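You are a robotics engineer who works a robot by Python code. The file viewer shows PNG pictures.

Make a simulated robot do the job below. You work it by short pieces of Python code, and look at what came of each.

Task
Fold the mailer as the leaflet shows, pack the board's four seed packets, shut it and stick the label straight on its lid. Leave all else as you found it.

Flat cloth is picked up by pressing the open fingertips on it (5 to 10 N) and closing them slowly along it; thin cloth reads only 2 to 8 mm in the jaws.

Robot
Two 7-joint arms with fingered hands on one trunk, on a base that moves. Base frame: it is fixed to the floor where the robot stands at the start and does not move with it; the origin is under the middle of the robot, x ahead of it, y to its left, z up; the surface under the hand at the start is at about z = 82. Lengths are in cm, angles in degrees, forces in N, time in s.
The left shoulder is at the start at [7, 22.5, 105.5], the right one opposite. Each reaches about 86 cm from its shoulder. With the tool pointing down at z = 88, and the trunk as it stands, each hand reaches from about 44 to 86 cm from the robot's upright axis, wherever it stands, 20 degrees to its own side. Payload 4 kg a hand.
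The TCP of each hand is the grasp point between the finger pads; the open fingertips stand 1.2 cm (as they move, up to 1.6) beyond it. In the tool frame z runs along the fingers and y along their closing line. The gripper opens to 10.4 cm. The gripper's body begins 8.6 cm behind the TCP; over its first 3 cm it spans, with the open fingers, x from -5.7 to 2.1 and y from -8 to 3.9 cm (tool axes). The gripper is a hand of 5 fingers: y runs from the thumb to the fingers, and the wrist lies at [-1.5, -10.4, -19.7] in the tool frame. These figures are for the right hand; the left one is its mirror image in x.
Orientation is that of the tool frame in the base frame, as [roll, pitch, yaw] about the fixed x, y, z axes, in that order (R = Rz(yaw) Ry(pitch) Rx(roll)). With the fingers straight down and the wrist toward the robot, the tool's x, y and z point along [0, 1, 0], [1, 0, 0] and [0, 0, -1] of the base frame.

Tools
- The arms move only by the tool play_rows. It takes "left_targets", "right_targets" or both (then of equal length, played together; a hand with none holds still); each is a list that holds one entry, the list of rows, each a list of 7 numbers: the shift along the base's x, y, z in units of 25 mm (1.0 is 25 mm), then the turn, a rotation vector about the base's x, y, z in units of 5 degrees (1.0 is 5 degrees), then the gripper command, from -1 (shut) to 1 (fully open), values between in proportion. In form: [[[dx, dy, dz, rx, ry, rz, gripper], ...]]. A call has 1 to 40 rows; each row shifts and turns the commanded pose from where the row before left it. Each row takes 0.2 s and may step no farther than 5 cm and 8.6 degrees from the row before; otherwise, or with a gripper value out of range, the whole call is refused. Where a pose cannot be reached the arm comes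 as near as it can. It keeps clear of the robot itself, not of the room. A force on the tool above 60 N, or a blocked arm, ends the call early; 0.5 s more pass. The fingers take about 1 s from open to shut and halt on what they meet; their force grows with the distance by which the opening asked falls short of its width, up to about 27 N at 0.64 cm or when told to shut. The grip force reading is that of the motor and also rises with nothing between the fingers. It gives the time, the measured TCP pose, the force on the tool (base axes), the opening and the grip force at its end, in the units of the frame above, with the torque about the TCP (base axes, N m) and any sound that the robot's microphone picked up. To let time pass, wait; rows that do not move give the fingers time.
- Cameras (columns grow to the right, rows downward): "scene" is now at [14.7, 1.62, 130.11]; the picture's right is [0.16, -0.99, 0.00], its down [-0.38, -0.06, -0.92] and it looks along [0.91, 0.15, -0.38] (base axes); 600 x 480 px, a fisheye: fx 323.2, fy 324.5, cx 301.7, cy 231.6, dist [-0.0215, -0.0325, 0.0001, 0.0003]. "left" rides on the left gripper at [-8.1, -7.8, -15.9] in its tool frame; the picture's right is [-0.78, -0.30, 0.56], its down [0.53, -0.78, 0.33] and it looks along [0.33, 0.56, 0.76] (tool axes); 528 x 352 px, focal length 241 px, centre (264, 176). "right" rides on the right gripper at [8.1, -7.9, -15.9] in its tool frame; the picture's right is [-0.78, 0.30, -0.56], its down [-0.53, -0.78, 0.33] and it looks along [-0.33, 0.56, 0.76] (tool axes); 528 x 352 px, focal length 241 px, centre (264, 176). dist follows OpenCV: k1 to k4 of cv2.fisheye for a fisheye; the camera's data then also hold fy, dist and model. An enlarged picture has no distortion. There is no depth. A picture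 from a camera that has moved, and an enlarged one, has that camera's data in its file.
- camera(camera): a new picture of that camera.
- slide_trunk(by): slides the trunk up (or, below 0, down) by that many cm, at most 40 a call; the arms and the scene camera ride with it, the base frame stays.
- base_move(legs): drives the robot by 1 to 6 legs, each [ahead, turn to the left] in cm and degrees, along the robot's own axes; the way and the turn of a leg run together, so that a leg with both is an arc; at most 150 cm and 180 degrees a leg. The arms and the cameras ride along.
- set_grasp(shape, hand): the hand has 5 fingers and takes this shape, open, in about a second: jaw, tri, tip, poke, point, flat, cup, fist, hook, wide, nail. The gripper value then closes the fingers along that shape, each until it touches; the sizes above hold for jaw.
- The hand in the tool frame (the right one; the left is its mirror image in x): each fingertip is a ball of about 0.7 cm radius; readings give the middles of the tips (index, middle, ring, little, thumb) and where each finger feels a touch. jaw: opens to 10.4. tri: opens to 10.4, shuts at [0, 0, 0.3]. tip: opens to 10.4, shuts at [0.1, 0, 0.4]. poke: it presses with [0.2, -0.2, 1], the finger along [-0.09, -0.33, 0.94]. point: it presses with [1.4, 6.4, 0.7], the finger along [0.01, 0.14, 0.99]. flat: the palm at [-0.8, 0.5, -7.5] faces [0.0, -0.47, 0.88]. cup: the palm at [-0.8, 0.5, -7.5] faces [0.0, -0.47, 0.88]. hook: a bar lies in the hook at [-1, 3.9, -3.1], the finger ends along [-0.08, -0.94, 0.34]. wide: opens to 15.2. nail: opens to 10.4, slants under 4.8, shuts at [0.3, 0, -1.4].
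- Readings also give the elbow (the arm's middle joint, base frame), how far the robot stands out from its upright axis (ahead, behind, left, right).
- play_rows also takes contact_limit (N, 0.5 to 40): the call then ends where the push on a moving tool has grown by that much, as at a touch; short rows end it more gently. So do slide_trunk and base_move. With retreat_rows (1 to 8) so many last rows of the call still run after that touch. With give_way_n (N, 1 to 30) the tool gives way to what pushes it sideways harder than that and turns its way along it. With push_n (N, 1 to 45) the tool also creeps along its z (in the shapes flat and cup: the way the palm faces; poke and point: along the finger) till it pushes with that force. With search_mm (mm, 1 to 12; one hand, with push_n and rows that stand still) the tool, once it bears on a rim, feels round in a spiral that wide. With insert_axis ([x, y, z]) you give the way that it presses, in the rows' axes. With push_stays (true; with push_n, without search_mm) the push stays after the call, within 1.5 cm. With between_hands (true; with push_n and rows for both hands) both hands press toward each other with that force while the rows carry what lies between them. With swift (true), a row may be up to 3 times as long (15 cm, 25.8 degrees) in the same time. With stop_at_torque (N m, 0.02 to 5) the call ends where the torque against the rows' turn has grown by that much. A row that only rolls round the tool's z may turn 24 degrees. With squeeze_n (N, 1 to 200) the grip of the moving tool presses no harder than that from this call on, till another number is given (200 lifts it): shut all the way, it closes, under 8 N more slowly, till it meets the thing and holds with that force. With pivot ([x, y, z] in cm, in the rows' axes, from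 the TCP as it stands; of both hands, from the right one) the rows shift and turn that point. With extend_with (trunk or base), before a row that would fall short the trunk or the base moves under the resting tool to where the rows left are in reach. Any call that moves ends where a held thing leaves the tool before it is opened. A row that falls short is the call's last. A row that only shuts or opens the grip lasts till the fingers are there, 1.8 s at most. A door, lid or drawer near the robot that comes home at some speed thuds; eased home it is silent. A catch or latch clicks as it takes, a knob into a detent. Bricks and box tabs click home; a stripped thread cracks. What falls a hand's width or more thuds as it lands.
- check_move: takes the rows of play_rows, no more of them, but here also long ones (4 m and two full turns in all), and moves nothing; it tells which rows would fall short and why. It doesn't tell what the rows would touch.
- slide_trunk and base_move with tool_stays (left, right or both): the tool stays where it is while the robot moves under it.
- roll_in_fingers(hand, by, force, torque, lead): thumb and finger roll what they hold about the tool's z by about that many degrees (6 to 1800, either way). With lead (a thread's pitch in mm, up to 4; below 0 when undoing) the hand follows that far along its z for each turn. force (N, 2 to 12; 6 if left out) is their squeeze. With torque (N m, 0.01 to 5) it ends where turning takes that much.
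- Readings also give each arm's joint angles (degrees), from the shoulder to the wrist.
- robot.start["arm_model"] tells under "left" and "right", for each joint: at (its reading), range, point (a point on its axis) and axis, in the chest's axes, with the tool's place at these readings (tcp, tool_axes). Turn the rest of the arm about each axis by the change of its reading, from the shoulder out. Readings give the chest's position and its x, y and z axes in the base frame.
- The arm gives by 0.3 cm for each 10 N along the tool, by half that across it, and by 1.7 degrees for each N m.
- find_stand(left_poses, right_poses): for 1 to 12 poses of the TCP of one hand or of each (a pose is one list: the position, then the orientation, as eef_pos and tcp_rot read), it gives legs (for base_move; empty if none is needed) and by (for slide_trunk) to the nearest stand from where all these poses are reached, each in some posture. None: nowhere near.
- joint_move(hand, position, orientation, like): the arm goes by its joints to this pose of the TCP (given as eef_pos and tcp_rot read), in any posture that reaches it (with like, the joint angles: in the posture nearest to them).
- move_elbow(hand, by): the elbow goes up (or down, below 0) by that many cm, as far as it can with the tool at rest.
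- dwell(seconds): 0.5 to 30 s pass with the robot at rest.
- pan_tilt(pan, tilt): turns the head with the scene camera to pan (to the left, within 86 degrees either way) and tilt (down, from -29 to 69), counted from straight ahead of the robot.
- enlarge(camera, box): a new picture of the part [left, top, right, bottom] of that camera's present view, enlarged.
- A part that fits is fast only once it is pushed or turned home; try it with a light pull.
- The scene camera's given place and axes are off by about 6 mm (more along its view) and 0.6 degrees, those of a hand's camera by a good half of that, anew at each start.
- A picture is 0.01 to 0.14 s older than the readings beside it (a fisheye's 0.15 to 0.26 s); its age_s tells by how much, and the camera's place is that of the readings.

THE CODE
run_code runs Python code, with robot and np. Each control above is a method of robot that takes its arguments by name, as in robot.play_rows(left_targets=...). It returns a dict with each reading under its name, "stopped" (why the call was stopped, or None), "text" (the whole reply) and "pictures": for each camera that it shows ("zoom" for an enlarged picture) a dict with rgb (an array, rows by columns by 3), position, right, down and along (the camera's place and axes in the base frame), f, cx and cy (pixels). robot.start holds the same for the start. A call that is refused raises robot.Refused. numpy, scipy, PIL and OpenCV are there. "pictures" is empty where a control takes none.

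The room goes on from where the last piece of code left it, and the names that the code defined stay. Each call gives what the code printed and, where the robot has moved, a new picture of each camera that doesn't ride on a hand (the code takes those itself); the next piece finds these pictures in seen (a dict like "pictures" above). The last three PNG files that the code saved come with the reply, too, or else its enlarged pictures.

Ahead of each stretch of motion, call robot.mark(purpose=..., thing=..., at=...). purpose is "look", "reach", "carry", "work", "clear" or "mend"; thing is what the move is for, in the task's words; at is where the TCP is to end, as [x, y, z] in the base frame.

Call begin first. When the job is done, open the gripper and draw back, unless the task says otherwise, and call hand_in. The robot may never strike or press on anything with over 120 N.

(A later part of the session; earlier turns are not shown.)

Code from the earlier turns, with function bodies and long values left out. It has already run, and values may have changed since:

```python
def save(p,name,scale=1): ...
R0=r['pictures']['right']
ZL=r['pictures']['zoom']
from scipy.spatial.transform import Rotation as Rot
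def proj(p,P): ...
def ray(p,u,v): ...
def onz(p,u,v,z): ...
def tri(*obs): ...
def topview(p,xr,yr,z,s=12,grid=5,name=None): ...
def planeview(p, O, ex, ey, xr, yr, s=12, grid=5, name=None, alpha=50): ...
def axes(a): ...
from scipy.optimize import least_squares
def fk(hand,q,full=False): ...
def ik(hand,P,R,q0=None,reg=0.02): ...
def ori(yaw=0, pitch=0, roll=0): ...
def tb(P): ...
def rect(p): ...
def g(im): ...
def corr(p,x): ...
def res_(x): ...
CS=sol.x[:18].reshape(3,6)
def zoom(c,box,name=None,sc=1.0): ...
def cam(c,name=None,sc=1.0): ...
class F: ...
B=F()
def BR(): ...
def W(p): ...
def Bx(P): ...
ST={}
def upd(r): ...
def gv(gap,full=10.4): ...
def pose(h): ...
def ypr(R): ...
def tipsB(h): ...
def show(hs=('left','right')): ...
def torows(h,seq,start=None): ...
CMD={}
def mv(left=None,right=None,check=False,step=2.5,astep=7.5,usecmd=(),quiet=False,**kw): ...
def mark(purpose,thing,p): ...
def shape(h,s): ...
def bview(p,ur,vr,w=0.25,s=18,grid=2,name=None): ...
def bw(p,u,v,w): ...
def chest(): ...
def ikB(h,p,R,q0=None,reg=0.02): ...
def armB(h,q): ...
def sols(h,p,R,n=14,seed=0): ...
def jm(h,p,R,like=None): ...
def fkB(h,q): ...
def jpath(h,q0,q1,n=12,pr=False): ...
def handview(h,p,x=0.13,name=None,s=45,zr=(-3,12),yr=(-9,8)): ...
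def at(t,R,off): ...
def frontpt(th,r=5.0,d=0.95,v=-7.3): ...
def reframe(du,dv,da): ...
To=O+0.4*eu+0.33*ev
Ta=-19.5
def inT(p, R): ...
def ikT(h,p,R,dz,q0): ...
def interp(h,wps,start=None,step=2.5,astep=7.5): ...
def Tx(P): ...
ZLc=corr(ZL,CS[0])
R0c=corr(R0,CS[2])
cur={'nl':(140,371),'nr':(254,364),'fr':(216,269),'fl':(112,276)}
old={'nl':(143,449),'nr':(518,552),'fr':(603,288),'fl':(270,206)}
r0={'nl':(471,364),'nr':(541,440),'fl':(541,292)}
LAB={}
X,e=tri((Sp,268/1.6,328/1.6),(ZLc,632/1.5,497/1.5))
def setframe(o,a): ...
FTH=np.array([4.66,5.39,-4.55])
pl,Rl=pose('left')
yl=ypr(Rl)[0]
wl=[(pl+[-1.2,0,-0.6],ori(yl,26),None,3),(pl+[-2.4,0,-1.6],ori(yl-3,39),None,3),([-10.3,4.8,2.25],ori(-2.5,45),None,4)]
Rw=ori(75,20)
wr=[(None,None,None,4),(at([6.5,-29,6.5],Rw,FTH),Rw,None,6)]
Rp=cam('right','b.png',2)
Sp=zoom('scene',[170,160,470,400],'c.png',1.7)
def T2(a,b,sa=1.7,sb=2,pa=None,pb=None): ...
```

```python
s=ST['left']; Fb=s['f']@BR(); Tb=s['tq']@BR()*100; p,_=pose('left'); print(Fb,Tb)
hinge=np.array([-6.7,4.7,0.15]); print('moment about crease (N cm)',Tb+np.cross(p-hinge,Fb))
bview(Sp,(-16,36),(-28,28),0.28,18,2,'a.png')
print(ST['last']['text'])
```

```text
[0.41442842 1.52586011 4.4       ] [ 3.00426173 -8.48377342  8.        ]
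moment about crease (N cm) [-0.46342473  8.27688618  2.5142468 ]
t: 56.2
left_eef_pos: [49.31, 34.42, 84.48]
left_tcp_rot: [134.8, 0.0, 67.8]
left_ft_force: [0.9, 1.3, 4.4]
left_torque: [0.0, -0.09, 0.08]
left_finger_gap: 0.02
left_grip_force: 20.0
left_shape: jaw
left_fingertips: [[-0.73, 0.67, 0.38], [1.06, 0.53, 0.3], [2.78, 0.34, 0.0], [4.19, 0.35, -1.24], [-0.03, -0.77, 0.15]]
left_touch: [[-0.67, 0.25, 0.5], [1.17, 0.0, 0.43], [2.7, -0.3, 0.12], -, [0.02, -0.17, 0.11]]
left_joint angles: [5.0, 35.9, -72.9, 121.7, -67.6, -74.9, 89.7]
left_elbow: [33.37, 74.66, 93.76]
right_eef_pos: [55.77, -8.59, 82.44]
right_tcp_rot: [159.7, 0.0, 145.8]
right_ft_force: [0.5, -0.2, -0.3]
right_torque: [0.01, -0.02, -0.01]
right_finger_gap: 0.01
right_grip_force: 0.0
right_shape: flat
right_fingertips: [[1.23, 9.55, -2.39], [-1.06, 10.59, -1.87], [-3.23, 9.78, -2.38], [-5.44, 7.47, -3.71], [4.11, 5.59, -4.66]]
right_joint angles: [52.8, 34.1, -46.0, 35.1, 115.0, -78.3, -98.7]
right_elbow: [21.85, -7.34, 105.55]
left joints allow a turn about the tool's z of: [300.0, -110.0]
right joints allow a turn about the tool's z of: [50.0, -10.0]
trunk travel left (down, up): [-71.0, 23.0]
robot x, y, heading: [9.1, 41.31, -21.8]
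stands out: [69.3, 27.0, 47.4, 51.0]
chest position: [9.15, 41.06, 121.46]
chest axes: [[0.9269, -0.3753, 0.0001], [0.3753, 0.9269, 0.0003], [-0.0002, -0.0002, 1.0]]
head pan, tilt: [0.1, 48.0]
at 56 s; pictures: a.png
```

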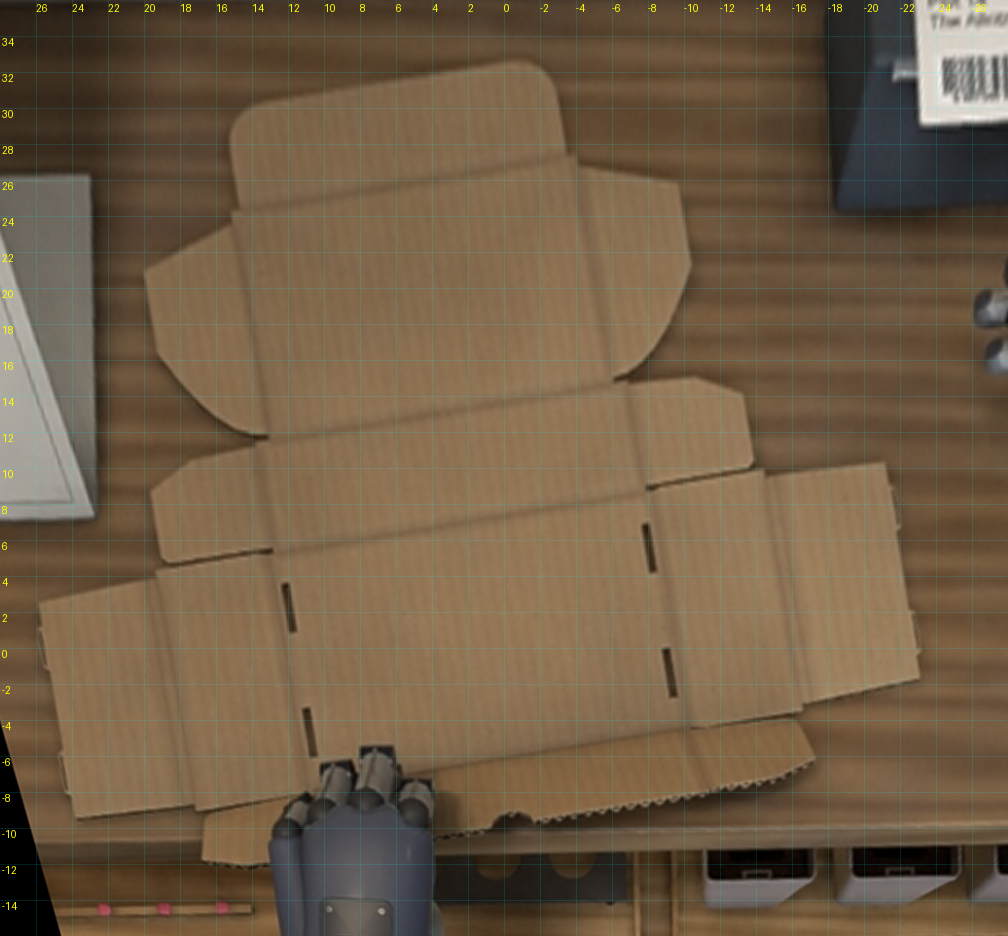

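```python
wl=[([-10.0,4.7,6.8],ori(-2.5,80),None,8),(None,None,None,2)]
mv(left=wl,check=True)
mark('carry','lift the mailer by its front wall',wl[0][0])
r=mv(left=wl,squeeze_n=200)
s=ST['left']; print(s['tq']@BR()*100)
Rp=cam('right','b.png',2); Sp=zoom('scene',[170,160,470,400],'c.png',1.7)
```

```text
10 rows: every row is in reach
left fingertips at the last pose, as now bent (base frame): [[49.8, 33.6, 89.1], [50.3, 35.3, 89.0], [50.6, 36.9, 88.9], [50.1, 38.8, 89.1], [49.6, 34.3, 87.8]]
t 58.2 stopped: None
  > left_mean force: [0.08, -0.01, -0.65]
  > left_touch: [[-0.65, 0.4, 0.33], [1.01, -0.01, 0.22], [2.49, -0.18, -0.21], [4.02, -0.23, -1.41], [0.03, -0.12, 0.37]]
  > right_mean force: [0.23, -0.33, 0.29]
  > left joints allow a turn about the tool's z of: [200.0, -100.0]
 left: p [-10.12   4.67   6.44] ypr [-2.7 79.8  0.2] F [-0.2  0.3 -1.2] gap 0.02 gf 26.9 idx [-9.58  4.04  7.21] thumb [-10.1    4.58   5.89] q [   7   32  -79  102 -106  -86  112]
[-0.23511635 12.64692533  2.        ]
at 59 s; pictures: scene, b.png, c.png
```

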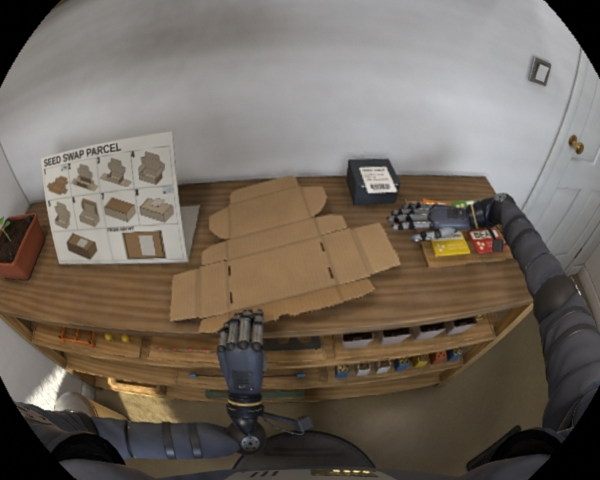

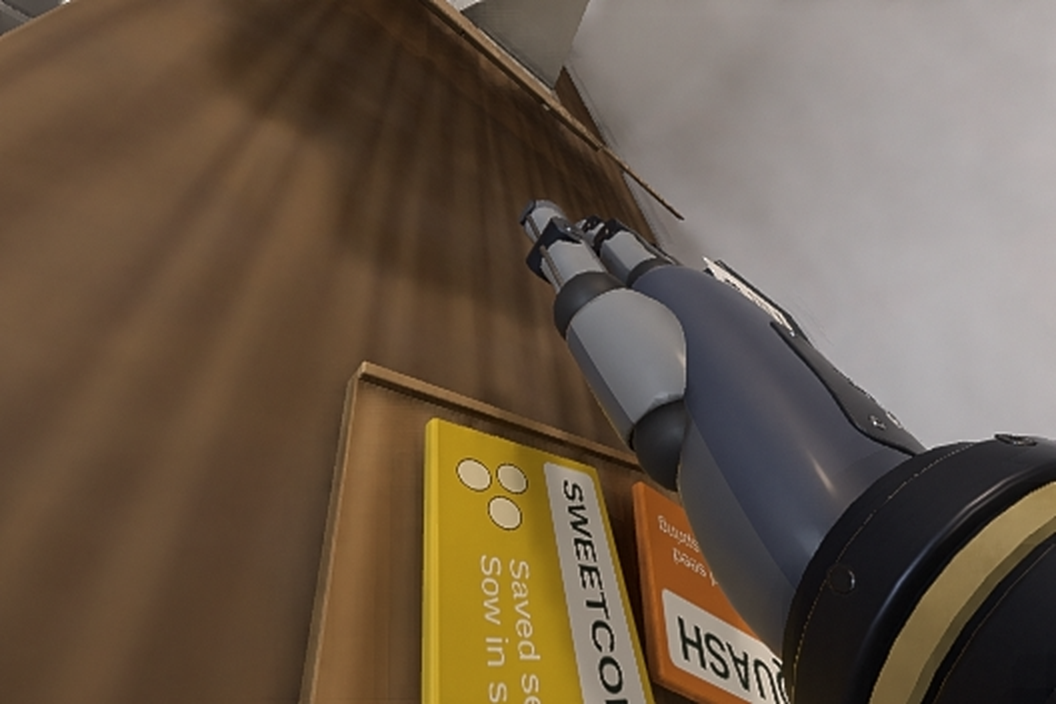

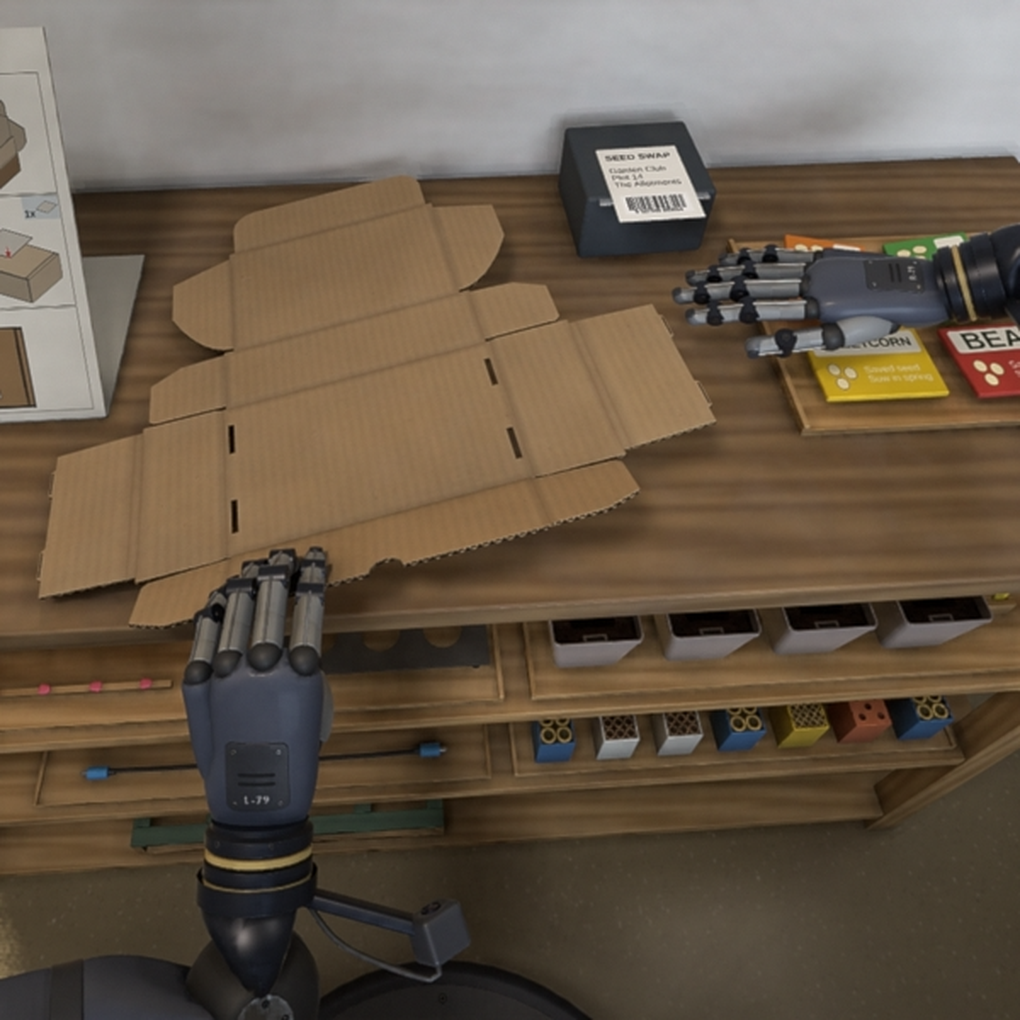

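```python
def fitpose(p,pts,px,sc=1.0,x0=None):
    pts=np.array([list(a)+[0.28]*(3-len(a)) for a in pts],float); px=np.array(px,float)/sc
    def f(x): return (proj(p,W(x[:3]+pts@Rot.from_euler('ZYX',x[3:],degrees=True).as_matrix().T))-px).ravel()
    s=least_squares(f,np.zeros(6) if x0 is None else x0); print('pose',np.round(s.x,2),'rms',np.round(np.sqrt(np.mean(s.fun**2)),2)); return s.x
x=fitpose(Sp,[(3.52,10.2),(-3.52,10.2),(3.52,-10.2),(-3.52,-10.2),(6.05,23.85),(-6.05,23.85),(6.05,-23.85),(-6.05,-23.85)],[(231,439),(234,516),(491,371),(515,443),(57,457),(40,598),(654,305),(716,421)],1.7)
M=Rot.from_euler('ZYX',x[3:],degrees=True).as_matrix()
for a in [(11,-16.6),(11,-8),(20,-15),(20,-4),(6,-24),(-6.7,24),(-6.7,5),(31,8)]: print(a,np.round(x[:3]+M@np.array([*a,0]),1))
x2=fitpose(Sp,[(25.65,9.6),(25.65,-9.6),(23.35,15),(23.35,-15),(13,10.05),(13,-10.05)],[(231,254),(430,203),(173,284),(495,205),(226,351),(465,289)],1.7,x)
```

```text
pose [ 0.85  1.02  4.6   8.85  3.88 -8.47] rms 0.39
(11, -16.6) [ 14.4 -13.5   6.3]
(11, -8) [13.  -5.1  5. ]
(20, -15) [ 23.  -10.5   5.4]
(20, -4) [21.2  0.2  3.8]
(6, -24) [ 10.7 -21.5   7.7]
(-6.7, 24) [-9.6 23.4  1.5]
(-6.7, 5) [-6.6  4.9  4.3]
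(31, 8) [30.1 13.6  1.3]
pose [ 0.07  1.17  5.73  8.08  5.25 -8.78] rms 0.57
at 59 s; pictures: none, as the robot has not moved
```

```python
FTH=np.array([4.11,5.59,-4.66])
pl,Rl=pose('left')
Rz=lambda a: Rot.from_euler('z',a,degrees=True).as_matrix()
wl=[(pl+[0,0.6,0.3],Rz(-10)@Rl,None,4),(None,None,None,7)]
R1_=ori(77,20); R2_=ori(81,20)
wr=[(None,None,None,2),(at([9.3,-22.5,3.6],R1_,FTH),R1_,None,3),(at([10.3,-16,2.3],R1_,FTH),R1_,None,3),(at([11.0,-8.0,2.0],R2_,FTH),R2_,None,3)]
mv(left=wl,right=wr,check=True)
mark('reach','mailer back wall',wr[-1][0])
r=mv(left=wl,right=wr); print(np.round(tipsB('right'),1))
Rp=cam('right','b.png',2); Sp=zoom('scene',[170,160,470,400],'c.png',1.7)
```

```text
11 rows: right hand would fall short: row 11 (row 11: the arm is stretched; short by 1.6 cm and 1.0 degrees; the last pose is in reach with the trunk moved by -15.0 cm; with extend_with the robot looks for a place from which the rows are in reach)
left fingertips at the last pose, as now bent (base frame): [[49.9, 34.2, 89.6], [50.7, 35.7, 89.3], [51.2, 37.3, 89.2], [50.9, 39.2, 89.3], [49.7, 34.9, 88.4]]
right fingertips at the last pose, as now bent (base frame): [[69.7, 18.1, 83.3], [72.2, 18.0, 83.2], [73.7, 16.2, 83.4], [74.4, 12.8, 83.8], [65.0, 15.5, 84.1]]
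t 61.2 stopped: None
  > left_touch: [[-0.59, 0.4, 0.34], [0.94, 0.08, 0.22], [2.58, -0.23, -0.19], [4.16, -0.31, -1.37], [0.03, -0.07, 0.3]]
  > right hand out of reach, approached as far as the arm can: row 11 (row 11: the arm is stretched; short by 0.9 cm and 0.0 degrees)
  > left joints allow a turn about the tool's z of: [90.0, -140.0]
  > right joints allow a turn about the tool's z of: [40.0, 0.0]
 left: p [-10.08   5.41   6.89] ypr [-12.5  79.7  -0.1] F [ 0.5 -0.3  0.3] gap 0.02 gf 26.9 idx [-9.68  4.68  7.52] thumb [-10.03   5.26   6.33] q [  10   39  -81  105 -107  -80  120]
 right: p [ 14.   -13.06  -3.99] ypr [80.5 19.9  0.2] F [-0.5 -0.9  0.9] gap 0.01 gf 0.0 idx [14.15 -4.81  1.51] thumb [10.57 -8.77  2.31] q [  60    6  -46   12  106  -70 -104]
[[14.2 -4.8  1.5]
 [16.6 -4.   1.4]
 [18.6 -5.3  1.6]
 [20.3 -8.3  2. ]
 [10.6 -8.8  2.3]]
at 61 s; pictures: scene, b.png, c.png
```

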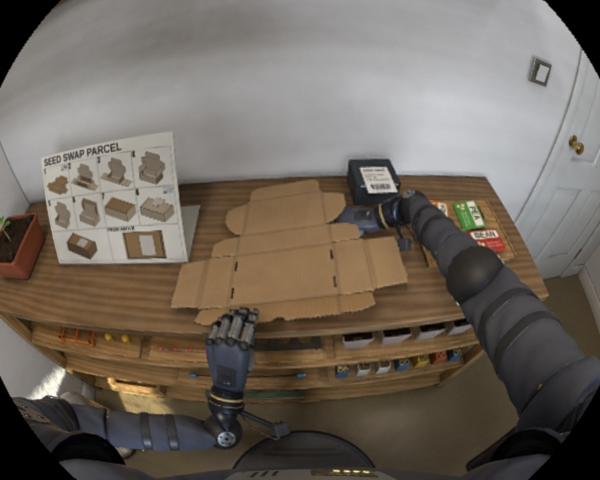

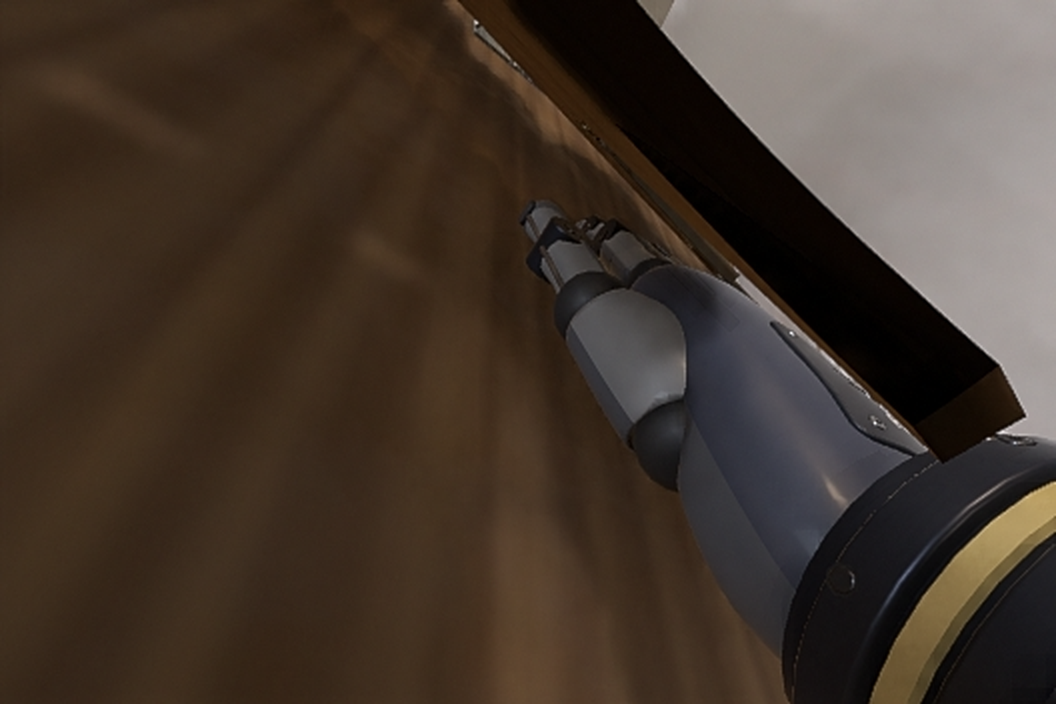

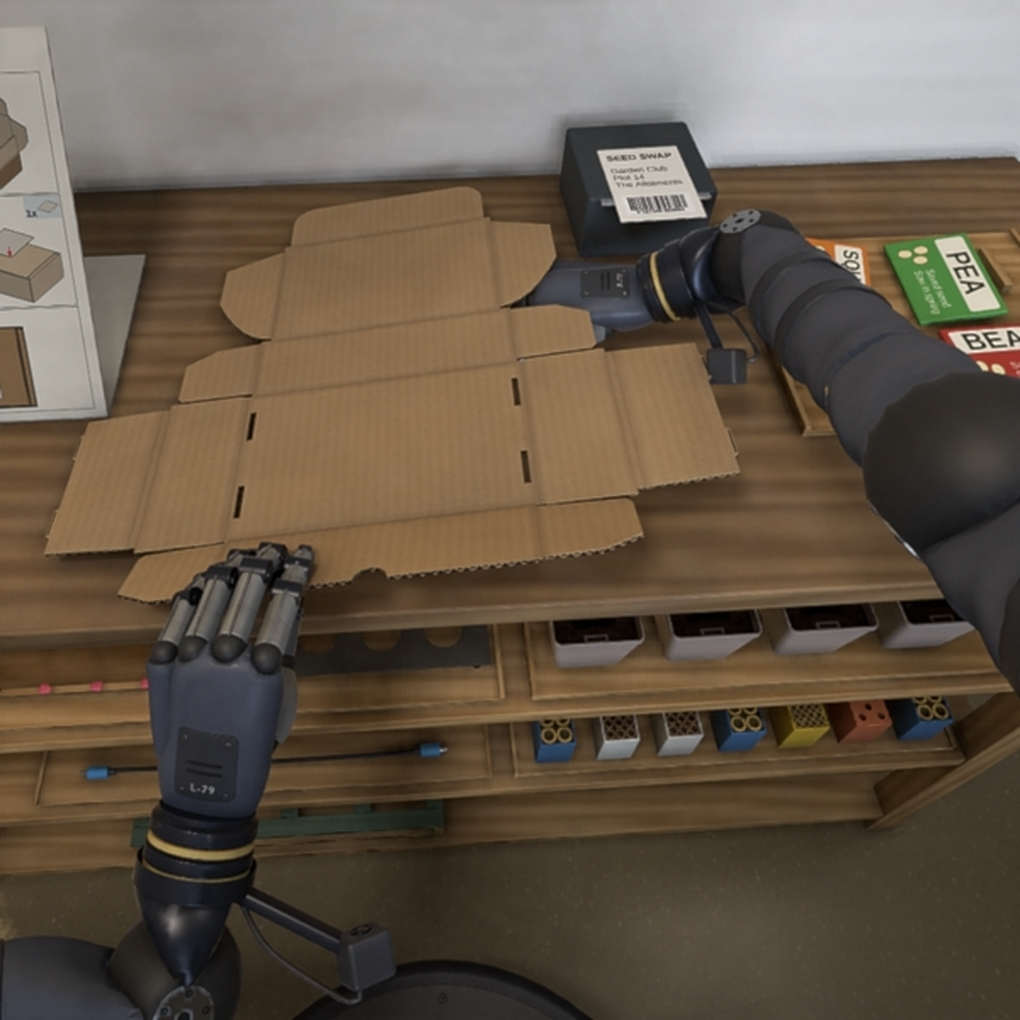

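```python
x=fitpose(Sp,[(3.52,10.2),(-3.52,10.2),(3.52,-10.2),(-3.52,-10.2),(6.05,23.85),(-6.05,23.85),(6.05,-23.85),(-6.05,-23.85)],[(252,426),(239,502),(517,391),(526,466),(88,421),(45,553),(696,344),(739,473)],1.7)
M=Rot.from_euler('ZYX',x[3:],degrees=True).as_matrix()
pl,Rl=pose('left'); loc=(pl-x[:3])@M; print('pinch in blank frame',loc,'r',np.hypot(loc[0]+6.7,loc[2]-0.15),'psi',np.degrees(np.arctan2(loc[2]-0.15,-(loc[0]+6.7))))
print('hand in blank frame',ypr(M.T@Rl),np.round(M.T@Rl,2))
print('right cam',Bx(Rp['position']))
```

```text
pose [ 0.26 -0.03  4.85 -0.64  5.15 -8.63] rms 0.44
pinch in blank frame [-10.53409244   5.09635391   1.88321531] r 4.207647810745282 psi 24.3255186405629
hand in blank frame [-12.   83.    9.4] [[ 0.2   0.09  0.97]
 [ 0.97 -0.18 -0.19]
 [ 0.16  0.98 -0.12]]
right cam [  3.99678249 -24.72894313   8.17217193]
at 61 s; pictures: none, as the robot has not moved
```

```python
Ry=lambda a: Rot.from_euler('y',a,degrees=True).as_matrix()
Rx=lambda a: Rot.from_euler('x',a,degrees=True).as_matrix()
Rb=M.T@Rl
Rm=Rx(-5)@Ry(18)@Rb; Re=Rx(-2)@Ry(50)@Rb
wl=[([-10.4,5.6,4.9],Rm,None,4),([-9.2,5.5,4.0],Re,None,5),(None,None,gv(7),3)]
mv(left=wl,check=True); print(ypr(Re))
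mark('carry','set the mailer down',wl[1][0])
r=mv(left=wl); show(('right',))
Rp=cam('right','b.png',2); Sp=zoom('scene',[170,160,470,400],'c.png',1.7)
```

```text
12 rows: every row is in reach
left fingertips at the last pose, as now bent (base frame): [[51.0, 33.8, 86.1], [51.7, 35.4, 85.9], [52.4, 36.9, 85.9], [52.6, 38.6, 86.8], [50.3, 34.8, 85.5]]
[-14.9  34.8  -4.9]
t 65.6 stopped: None
  > left_mean force: [-0.07, 0.16, -0.38]
  > right_mean force: [0.01, 0.06, -0.3]
  > left joints allow a turn about the tool's z of: [110.0, -110.0]
 left: p [-9.19  5.65  3.86] ypr [-14.7  34.7  -4.6] F [-0.3  0.1  0.4] gap 6.93 gf 0.0 idx [-5.8   4.35  5.9 ] thumb [-12.54   6.2    1.16] q [ 15  49 -74 131 -44 -63  89]
t 65.6 stopped: None
  > left_mean force: [-0.07, 0.16, -0.38]
  > right_mean force: [0.01, 0.06, -0.3]
  > left joints allow a turn about the tool's z of: [110.0, -110.0]
 right: p [ 14.01 -13.07  -4.01] ypr [80.5 19.9  0.2] F [ 0.   1.1 -0.1] gap 0.01 gf 0.1 idx [14.17 -4.81  1.49] thumb [10.59 -8.77  2.29] q [  60    6  -46   11  107  -70 -104]
at 66 s; pictures: scene, b.png, c.png
```

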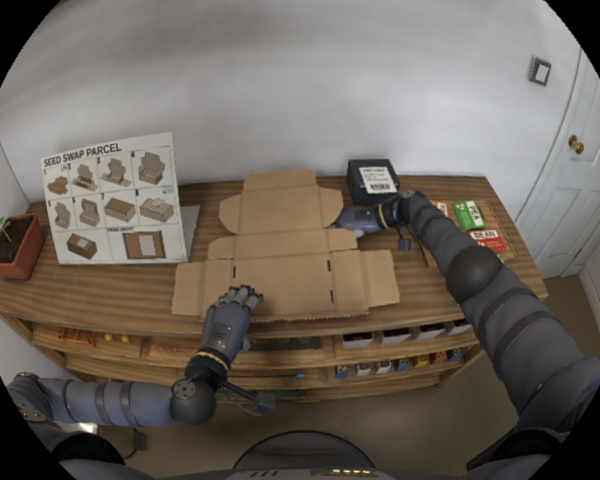

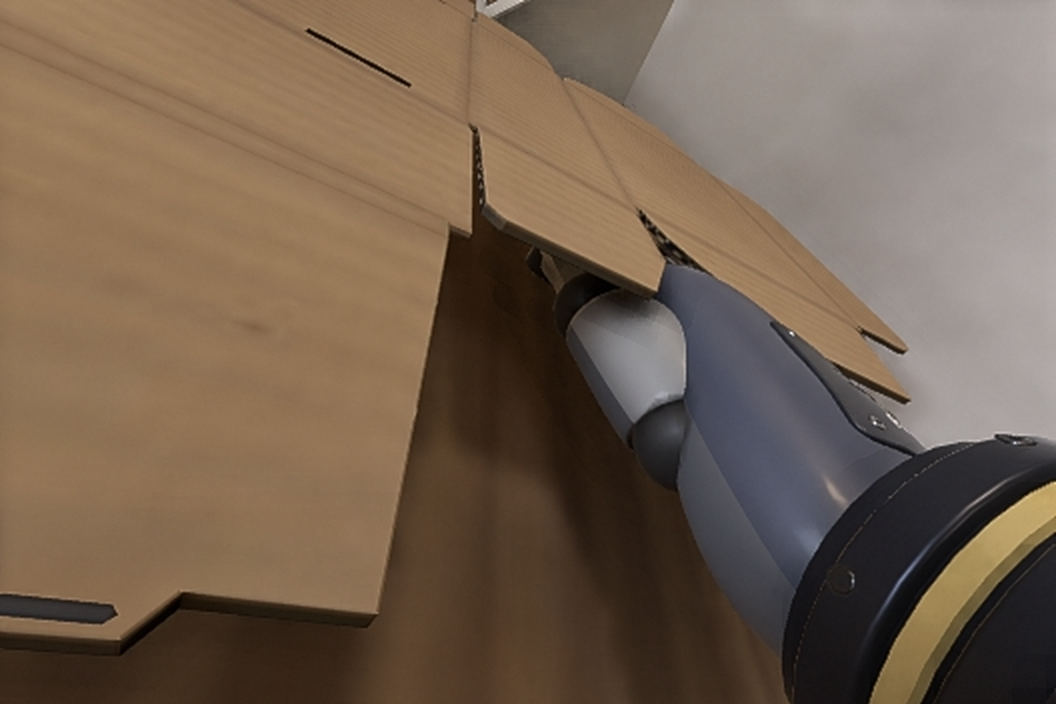

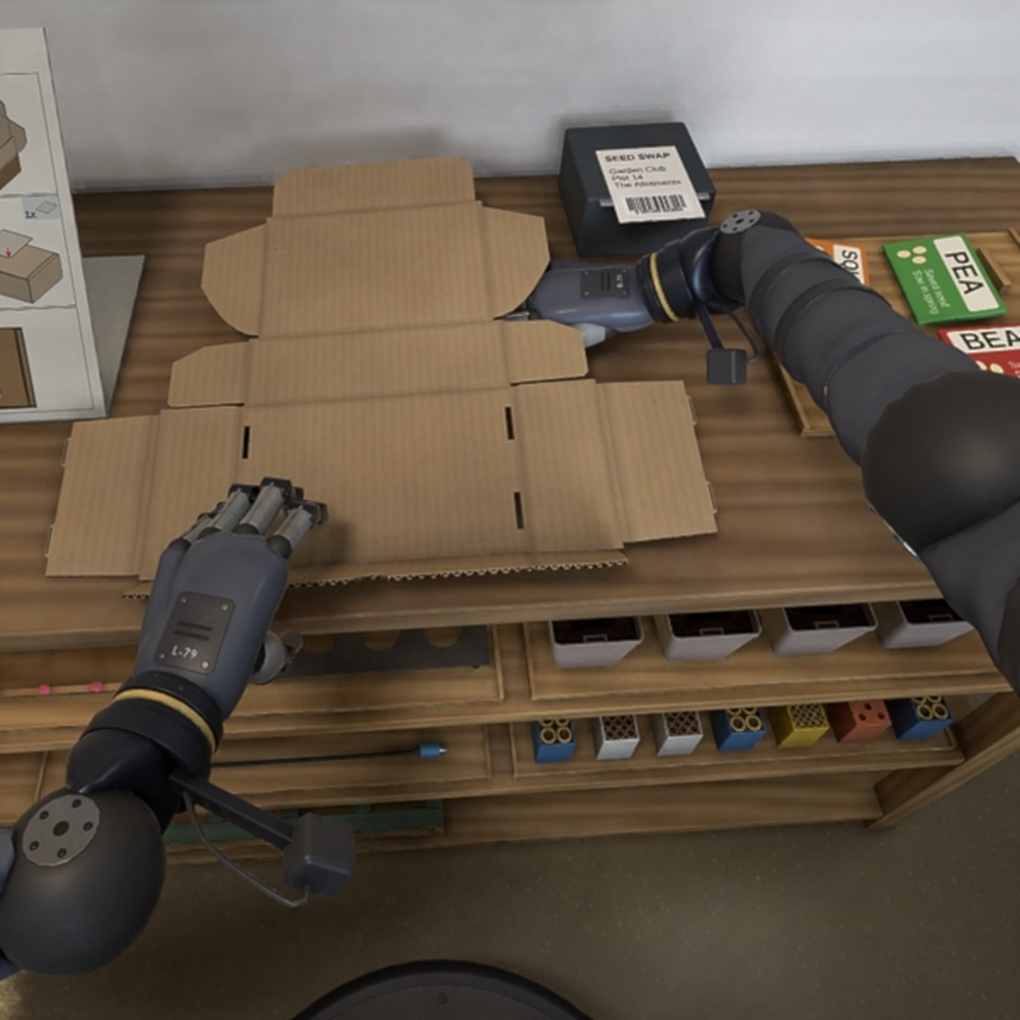

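```python
x=fitpose(Sp,[(3.52,10.2),(3.52,-10.2),(-3.52,-10.2),(6.05,23.85),(-6.05,23.85),(6.05,-23.85),(-6.05,-23.85)],[(247,442),(509,423),(519,510),(73,422),(47,575),(683,380),(718,532)],1.7)
M=Rot.from_euler('ZYX',x[3:],degrees=True).as_matrix()
def wallangle(p,px,sc,x,v=None,sgn=-1,L=6.25,hinge=6.7):
    M=Rot.from_euler('ZYX',x[3:],degrees=True).as_matrix()
    def f(a): return proj(p,W(x[:3]+M@np.array([sgn*(hinge+L*np.cos(np.radians(a[0]))),a[1],0.15+L*np.sin(np.radians(a[0]))])))-np.array(px)/sc
    s=least_squares(f,[75,0]); return np.round(s.x,1)
print(wallangle(Sp,(500,570),1.7,x),wallangle(Sp,(320,582),1.7,x))
```

```text
pose [-0.28  0.47  1.94  0.69 -9.68 -3.32] rms 0.6
[64.7 -8.2] [64.6  3.3]
at 66 s; pictures: none, as the robot has not moved
```

```python
wl=[([-8.8,1.0,4.5],ori(-7,17,-2),gv(9),3),([-8.3,-4.5,3.9],ori(0,0),gv(9),3),([-8.3,-4.5,1.9],ori(0,0),gv(9),3)]
mv(left=wl,check=True)
mark('work','hold the mailer floor down',[-8.3,-4.5,1.4])
r=mv(left=wl)
r=mv(left=[(None,None,None,5)],push_n=22,push_stays=True); show(('right',)); print(np.round(tipsB('left'),1))
Rp=cam('right','b.png',2); Sp=zoom('scene',[170,160,470,400],'c.png',1.7)
```

```text
9 rows: every row is in reach
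left fingertips at the last pose, as now bent (base frame): [[51.7, 23.0, 83.6], [52.4, 24.6, 83.6], [53.0, 26.2, 84.0], [53.7, 27.5, 85.3], [44.0, 26.4, 83.7]]
t 67.8 stopped: None
  > left_touch: [-, [0.98, 5.27, 1.07], -, -, -]
  > right_touch: [[1.1, 5.01, -7.55], [-0.93, 3.93, -8.45], -, -, -]
  > left joints allow a turn about the tool's z of: [260.0, -30.0]
 left: p [-8.18 -4.78  2.28] ypr [ 0.2  0.9 -0.3] F [-1.  -0.1  6.4] gap 9.03 gf 0.1 idx [-2.98 -5.38  1.96] thumb [-13.5   -4.78   1.9 ] q [  29   14  -65  116   -3 -101   68]
t 69.3 stopped: None
  > left_mean force: [-1.46, 3.03, 16.57]
  > left_still pressing with: 22
  > left_touch: [-, [0.91, 5.31, 1.19], -, -, -]
  > right_mean force: [0.89, -1.65, -3.95]
  > right_touch: [[1.3, 5.29, -7.37], -, -, -, [3.09, 1.35, -8.28]]
  > left joints allow a turn about the tool's z of: [260.0, -30.0]
 left: p [-7.99 -4.85  1.77] ypr [ 0.5  2.9 -0.3] F [-4.   3.2 21.7] gap 9.05 gf 0.0 idx [-2.78 -5.43  1.64] thumb [-13.3   -4.88   1.2 ] q [ 28  14 -66 116  -6 -99  68]
t 69.3 stopped: None
  > left_mean force: [-1.46, 3.03, 16.57]
  > left_still pressing with: 22
  > left_touch: [-, [0.91, 5.31, 1.19], -, -, -]
  > right_mean force: [0.89, -1.65, -3.95]
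  > right_touch: [[1.3, 5.29, -7.37], -, -, -, [3.09, 1.35, -8.28]]
  > left joints allow a turn about the tool's z of: [260.0, -30.0]
 right: p [ 13.73 -12.99  -4.07] ypr [80.5 20.   0.2] F [ 0.9 -1.5 -4.6] gap 9.61 gf 0.0 idx [13.93 -4.92  1.44] thumb [10.58 -8.6   2.34] q [  59    6  -46   12  106  -70 -104]
[[ -2.8  -5.4   1.6]
 [ -2.7  -3.6   1.6]
 [ -2.8  -2.    1.9]
 [ -3.   -0.5   3.6]
 [-13.3  -4.9   1.2]]
at 69 s; pictures: scene, b.png, c.png
```

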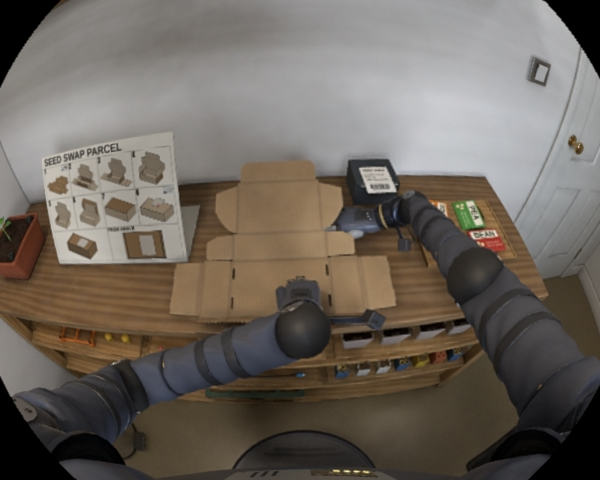

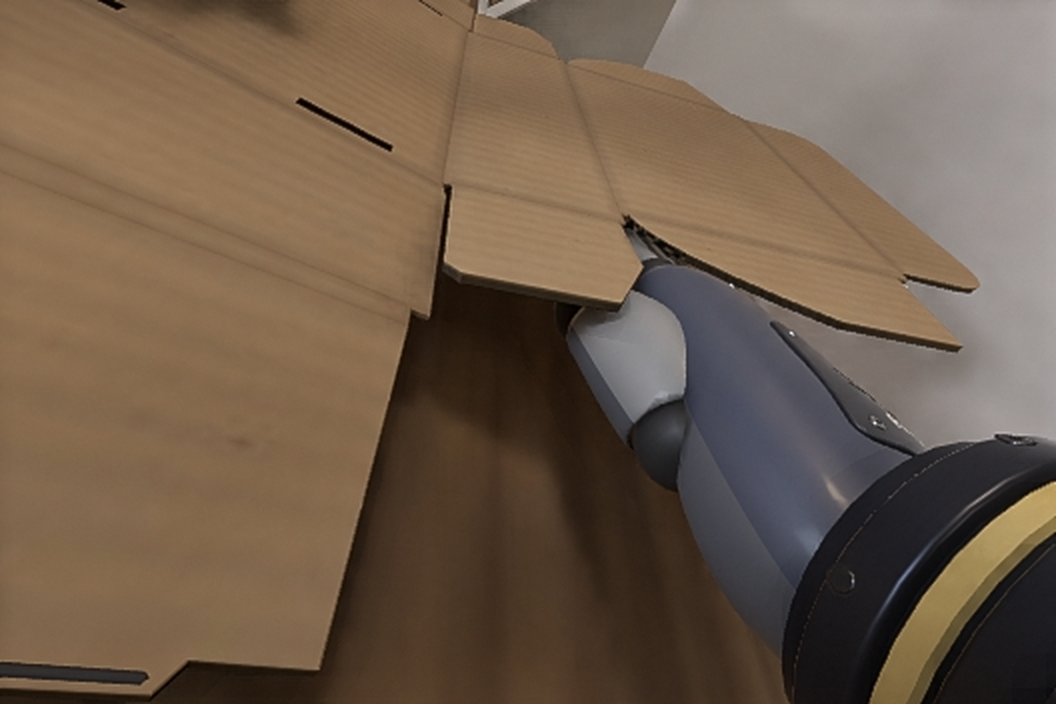

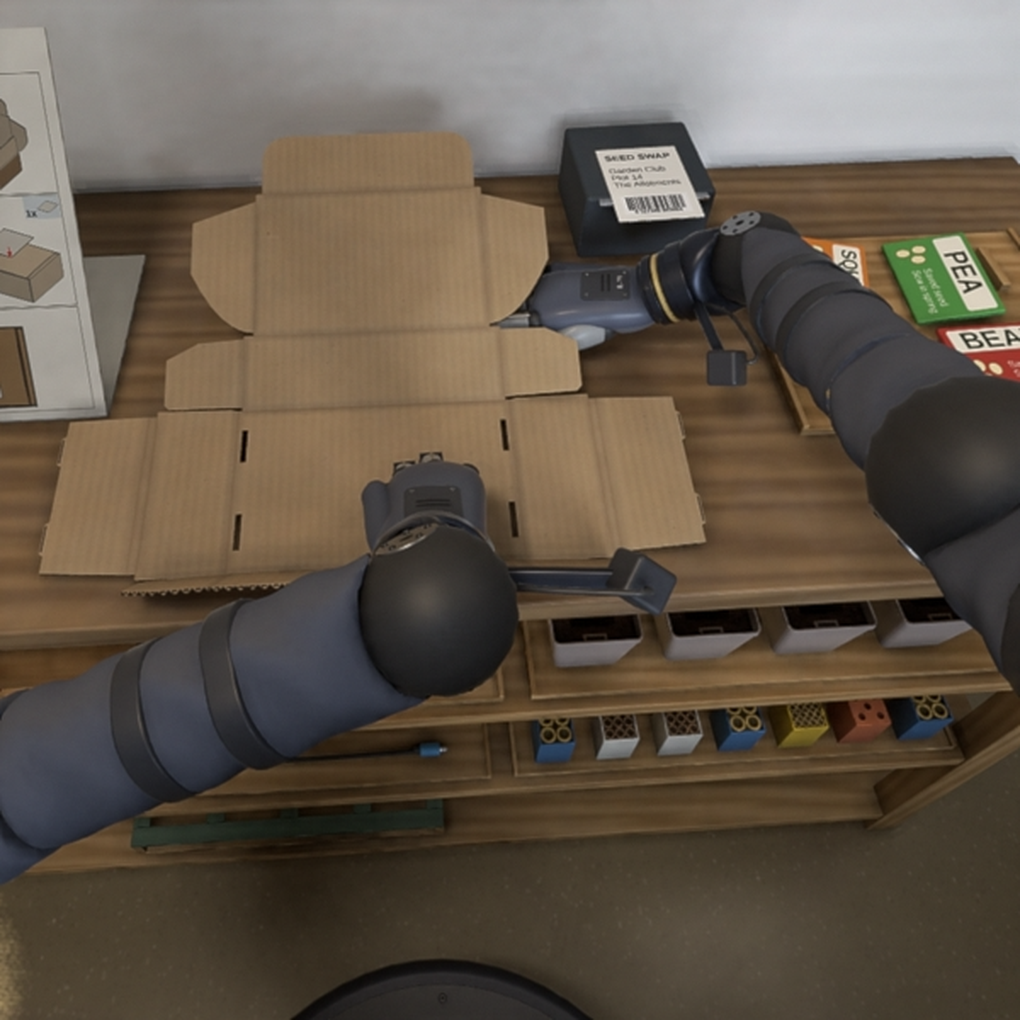

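```python
r=mv(left=[(None,None,None,6)],push_n=32,push_stays=True); show(('right',)); print(np.round(tipsB('left'),1))
Rp=cam('right','b.png',2); Sp=zoom('scene',[170,160,470,400],'c.png',1.7)
```

```text
t 71.0 stopped: None
  > left_mean force: [-3.32, 5.9, 27.27]
  > left_still pressing with: 32
  > left_touch: [-, [1.1, 5.35, 1.11], -, -, -]
  > right_mean force: [0.26, -1.17, -7.1]
  > right_touch: [[1.25, 4.83, -7.61], -, -, -, [3.83, 4.02, -6.26]]
  > left joints allow a turn about the tool's z of: [260.0, -40.0]
 left: p [-7.89 -4.81  1.25] ypr [ 0.8  3.9 -0.4] F [-5.4  5.5 29.1] gap 9.01 gf 0.0 idx [-2.68 -5.35  1.21] thumb [-13.19  -4.86   0.59] q [ 27  14 -67 115  -8 -98  69]
t 71.0 stopped: None
  > left_mean force: [-3.32, 5.9, 27.27]
  > left_still pressing with: 32
  > left_touch: [-, [1.1, 5.35, 1.11], -, -, -]
  > right_mean force: [0.26, -1.17, -7.1]
  > right_touch: [[1.25, 4.83, -7.61], -, -, -, [3.83, 4.02, -6.26]]
  > left joints allow a turn about the tool's z of: [260.0, -40.0]
 right: p [ 13.76 -12.97  -4.1 ] ypr [80.6 19.7 -0.2] F [-0.2 -2.2 -7.3] gap 9.61 gf 0.1 idx [14.   -4.7   1.61] thumb [10.34 -8.68  2.1 ] q [  59    6  -46   12  106  -70 -104]
[[ -2.7  -5.4   1.2]
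 [ -2.7  -3.7   1.2]
 [ -2.7  -1.9   1.5]
 [ -2.9  -0.4   3.1]
 [-13.2  -4.9   0.6]]
at 71 s; pictures: scene, b.png, c.png
```

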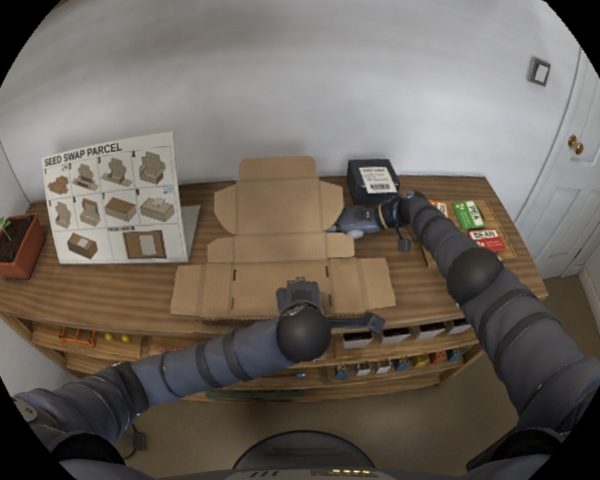

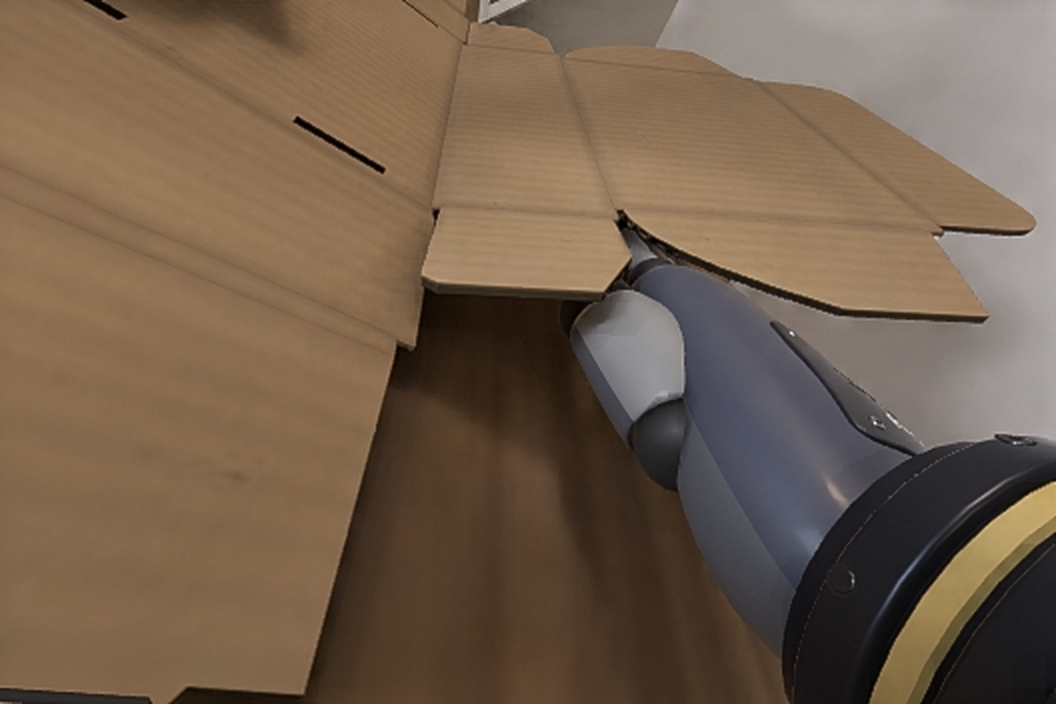

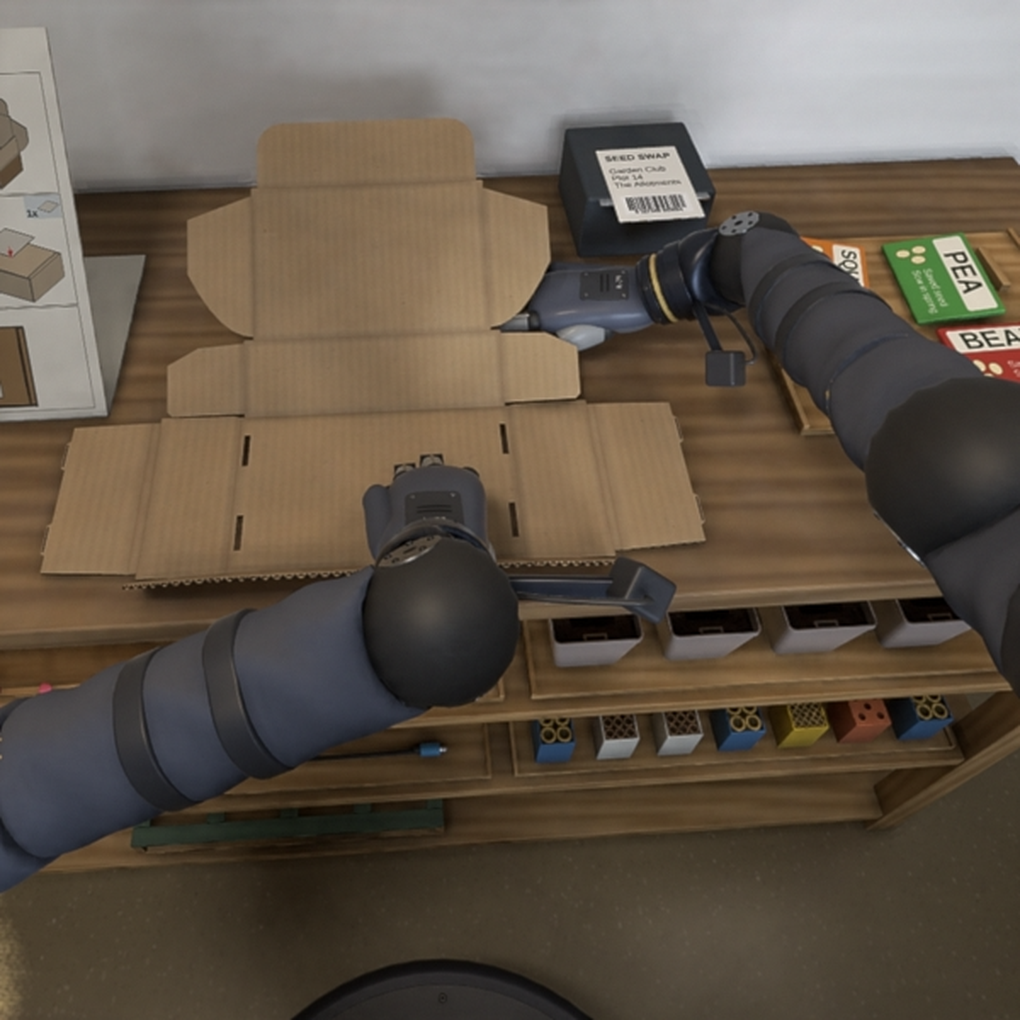

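```python
x=fitpose(Sp,[(3.52,10.2),(-3.52,10.2),(3.52,-10.2),(-3.52,-10.2),(6.05,23.85),(-6.05,23.85),(6.05,-23.85),(-6.05,-23.85)],[(247,451),(239,533),(504,438),(514,519),(74,428),(41,572),(669,402),(705,541)],1.7)
s=ST['right']; Fb=s['f']@BR(); Tb=s['tq']@BR()*100; p,R=pose('right')
hinge=np.array([x[0]+6.7,-9,0.15]); print('moment about back crease',Tb+np.cross(p-hinge,Fb))
for t in ([1.25,4.83,-7.61],[3.83,4.02,-6.26]): print(np.round(p+R@np.array(t),1))
print(wallangle(Sp,(380,334),1.7,x,sgn=1),wallangle(Sp,(300,577),1.7,x))
print(ST['right']['tips'])
```

```text
pose [-0.14  0.71  0.26  0.93 -3.12  0.28] rms 0.66
moment about back crease [ 10.52565175  34.23783515 -13.47076777]
[ 12.8 -10.8   4.7]
[ 10.2 -10.7   3.1]
[48.7 -0.6] [62.6  4.8]
[[ 1.1   9.64 -2.62]
 [-1.06 10.59 -1.87]
 [-3.23  9.78 -2.38]
 [-5.44  7.47 -3.71]
 [ 4.06  5.55 -4.61]]
at 71 s; pictures: none, as the robot has not moved
```

```python
def backpt(th,r=4.8,d=0.95,v=-7.5,u0=6.65):
    a=np.radians(th); return np.array([u0+r*np.cos(a)+d*np.sin(a),v,0.2+r*np.sin(a)-d*np.cos(a)])
wr=[]
for th,rr,v,yaw,pt in ((48,4.4,-8.3,81,20),(57,4.6,-8.0,82,20),(66,4.8,-7.7,83.5,19),(76,4.9,-7.5,85,18),(86,5.0,-7.3,86.5,16)):
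    R=ori(yaw,pt); wr.append((at(backpt(th,rr,v=v),R,FTH),R,None,1))
wr.append((None,None,None,2))
print(CMD['right'][0],pose('right')[0])
mv(right=wr,check=True)
mark('work','fold up the mailer back wall',wr[-2][0])
r=mv(right=wr,usecmd=('right',)); show(('left',)); print(CMD['right'][0],backpt(86,5,v=-7.3))
Rp=cam('right','b.png',2); Sp=zoom('scene',[170,130,470,400],'c.png',1.7)
```

```text
[ 14.48699475 -12.25696434  -4.29086021] [ 13.7633451  -12.96540207  -4.1       ]
7 rows: every row is in reach
right fingertips at the last pose, as now bent (base frame): [[67.3, 19.9, 86.2], [69.7, 20.0, 85.8], [71.3, 18.3, 86.0], [72.4, 15.1, 86.6], [62.8, 16.9, 87.0]]
t 72.9 stopped: None
  > left_mean force: [-4.85, 6.43, 29.88]
  > left_still pressing with: 32
  > left_touch: [-, [1.0, 5.4, 1.15], -, -, -]
  > right_mean force: [3.65, -0.17, -0.88]
  > right_touch: [-, -, -, -, [4.82, 5.6, -5.26]]
  > right joints allow a turn about the tool's z of: [40.0, -10.0]
 right: p [ 11.23 -12.05  -0.26] ypr [85.6 16.2  0.4] F [3.7 0.9 0.6] gap 0.0 gf 0.2 idx [10.72 -3.45  4.79] thumb [ 7.48 -7.59  5.96] q [ 56  17 -56  41 107 -68 -86]
t 72.9 stopped: None
  > left_mean force: [-4.85, 6.43, 29.88]
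  > left_still pressing with: 32
  > left_touch: [-, [1.0, 5.4, 1.15], -, -, -]
  > right_mean force: [3.65, -0.17, -0.88]
  > right_touch: [-, -, -, -, [4.82, 5.6, -5.26]]
  > right joints allow a turn about the tool's z of: [40.0, -10.0]
 left: p [-8.04 -4.83  1.09] ypr [ 0.7  4.2 -0.4] F [-5.9  3.8 28.2] gap 9.1 gf 0.1 idx [-2.83 -5.38  1.08] thumb [-13.34  -4.88   0.4 ] q [ 27  14 -67 114  -8 -98  69]
[ 11.79917581 -11.63226552  -0.89874072] [ 7.94646822 -7.3         5.1215516 ]
at 73 s; pictures: scene, b.png, c.png
```

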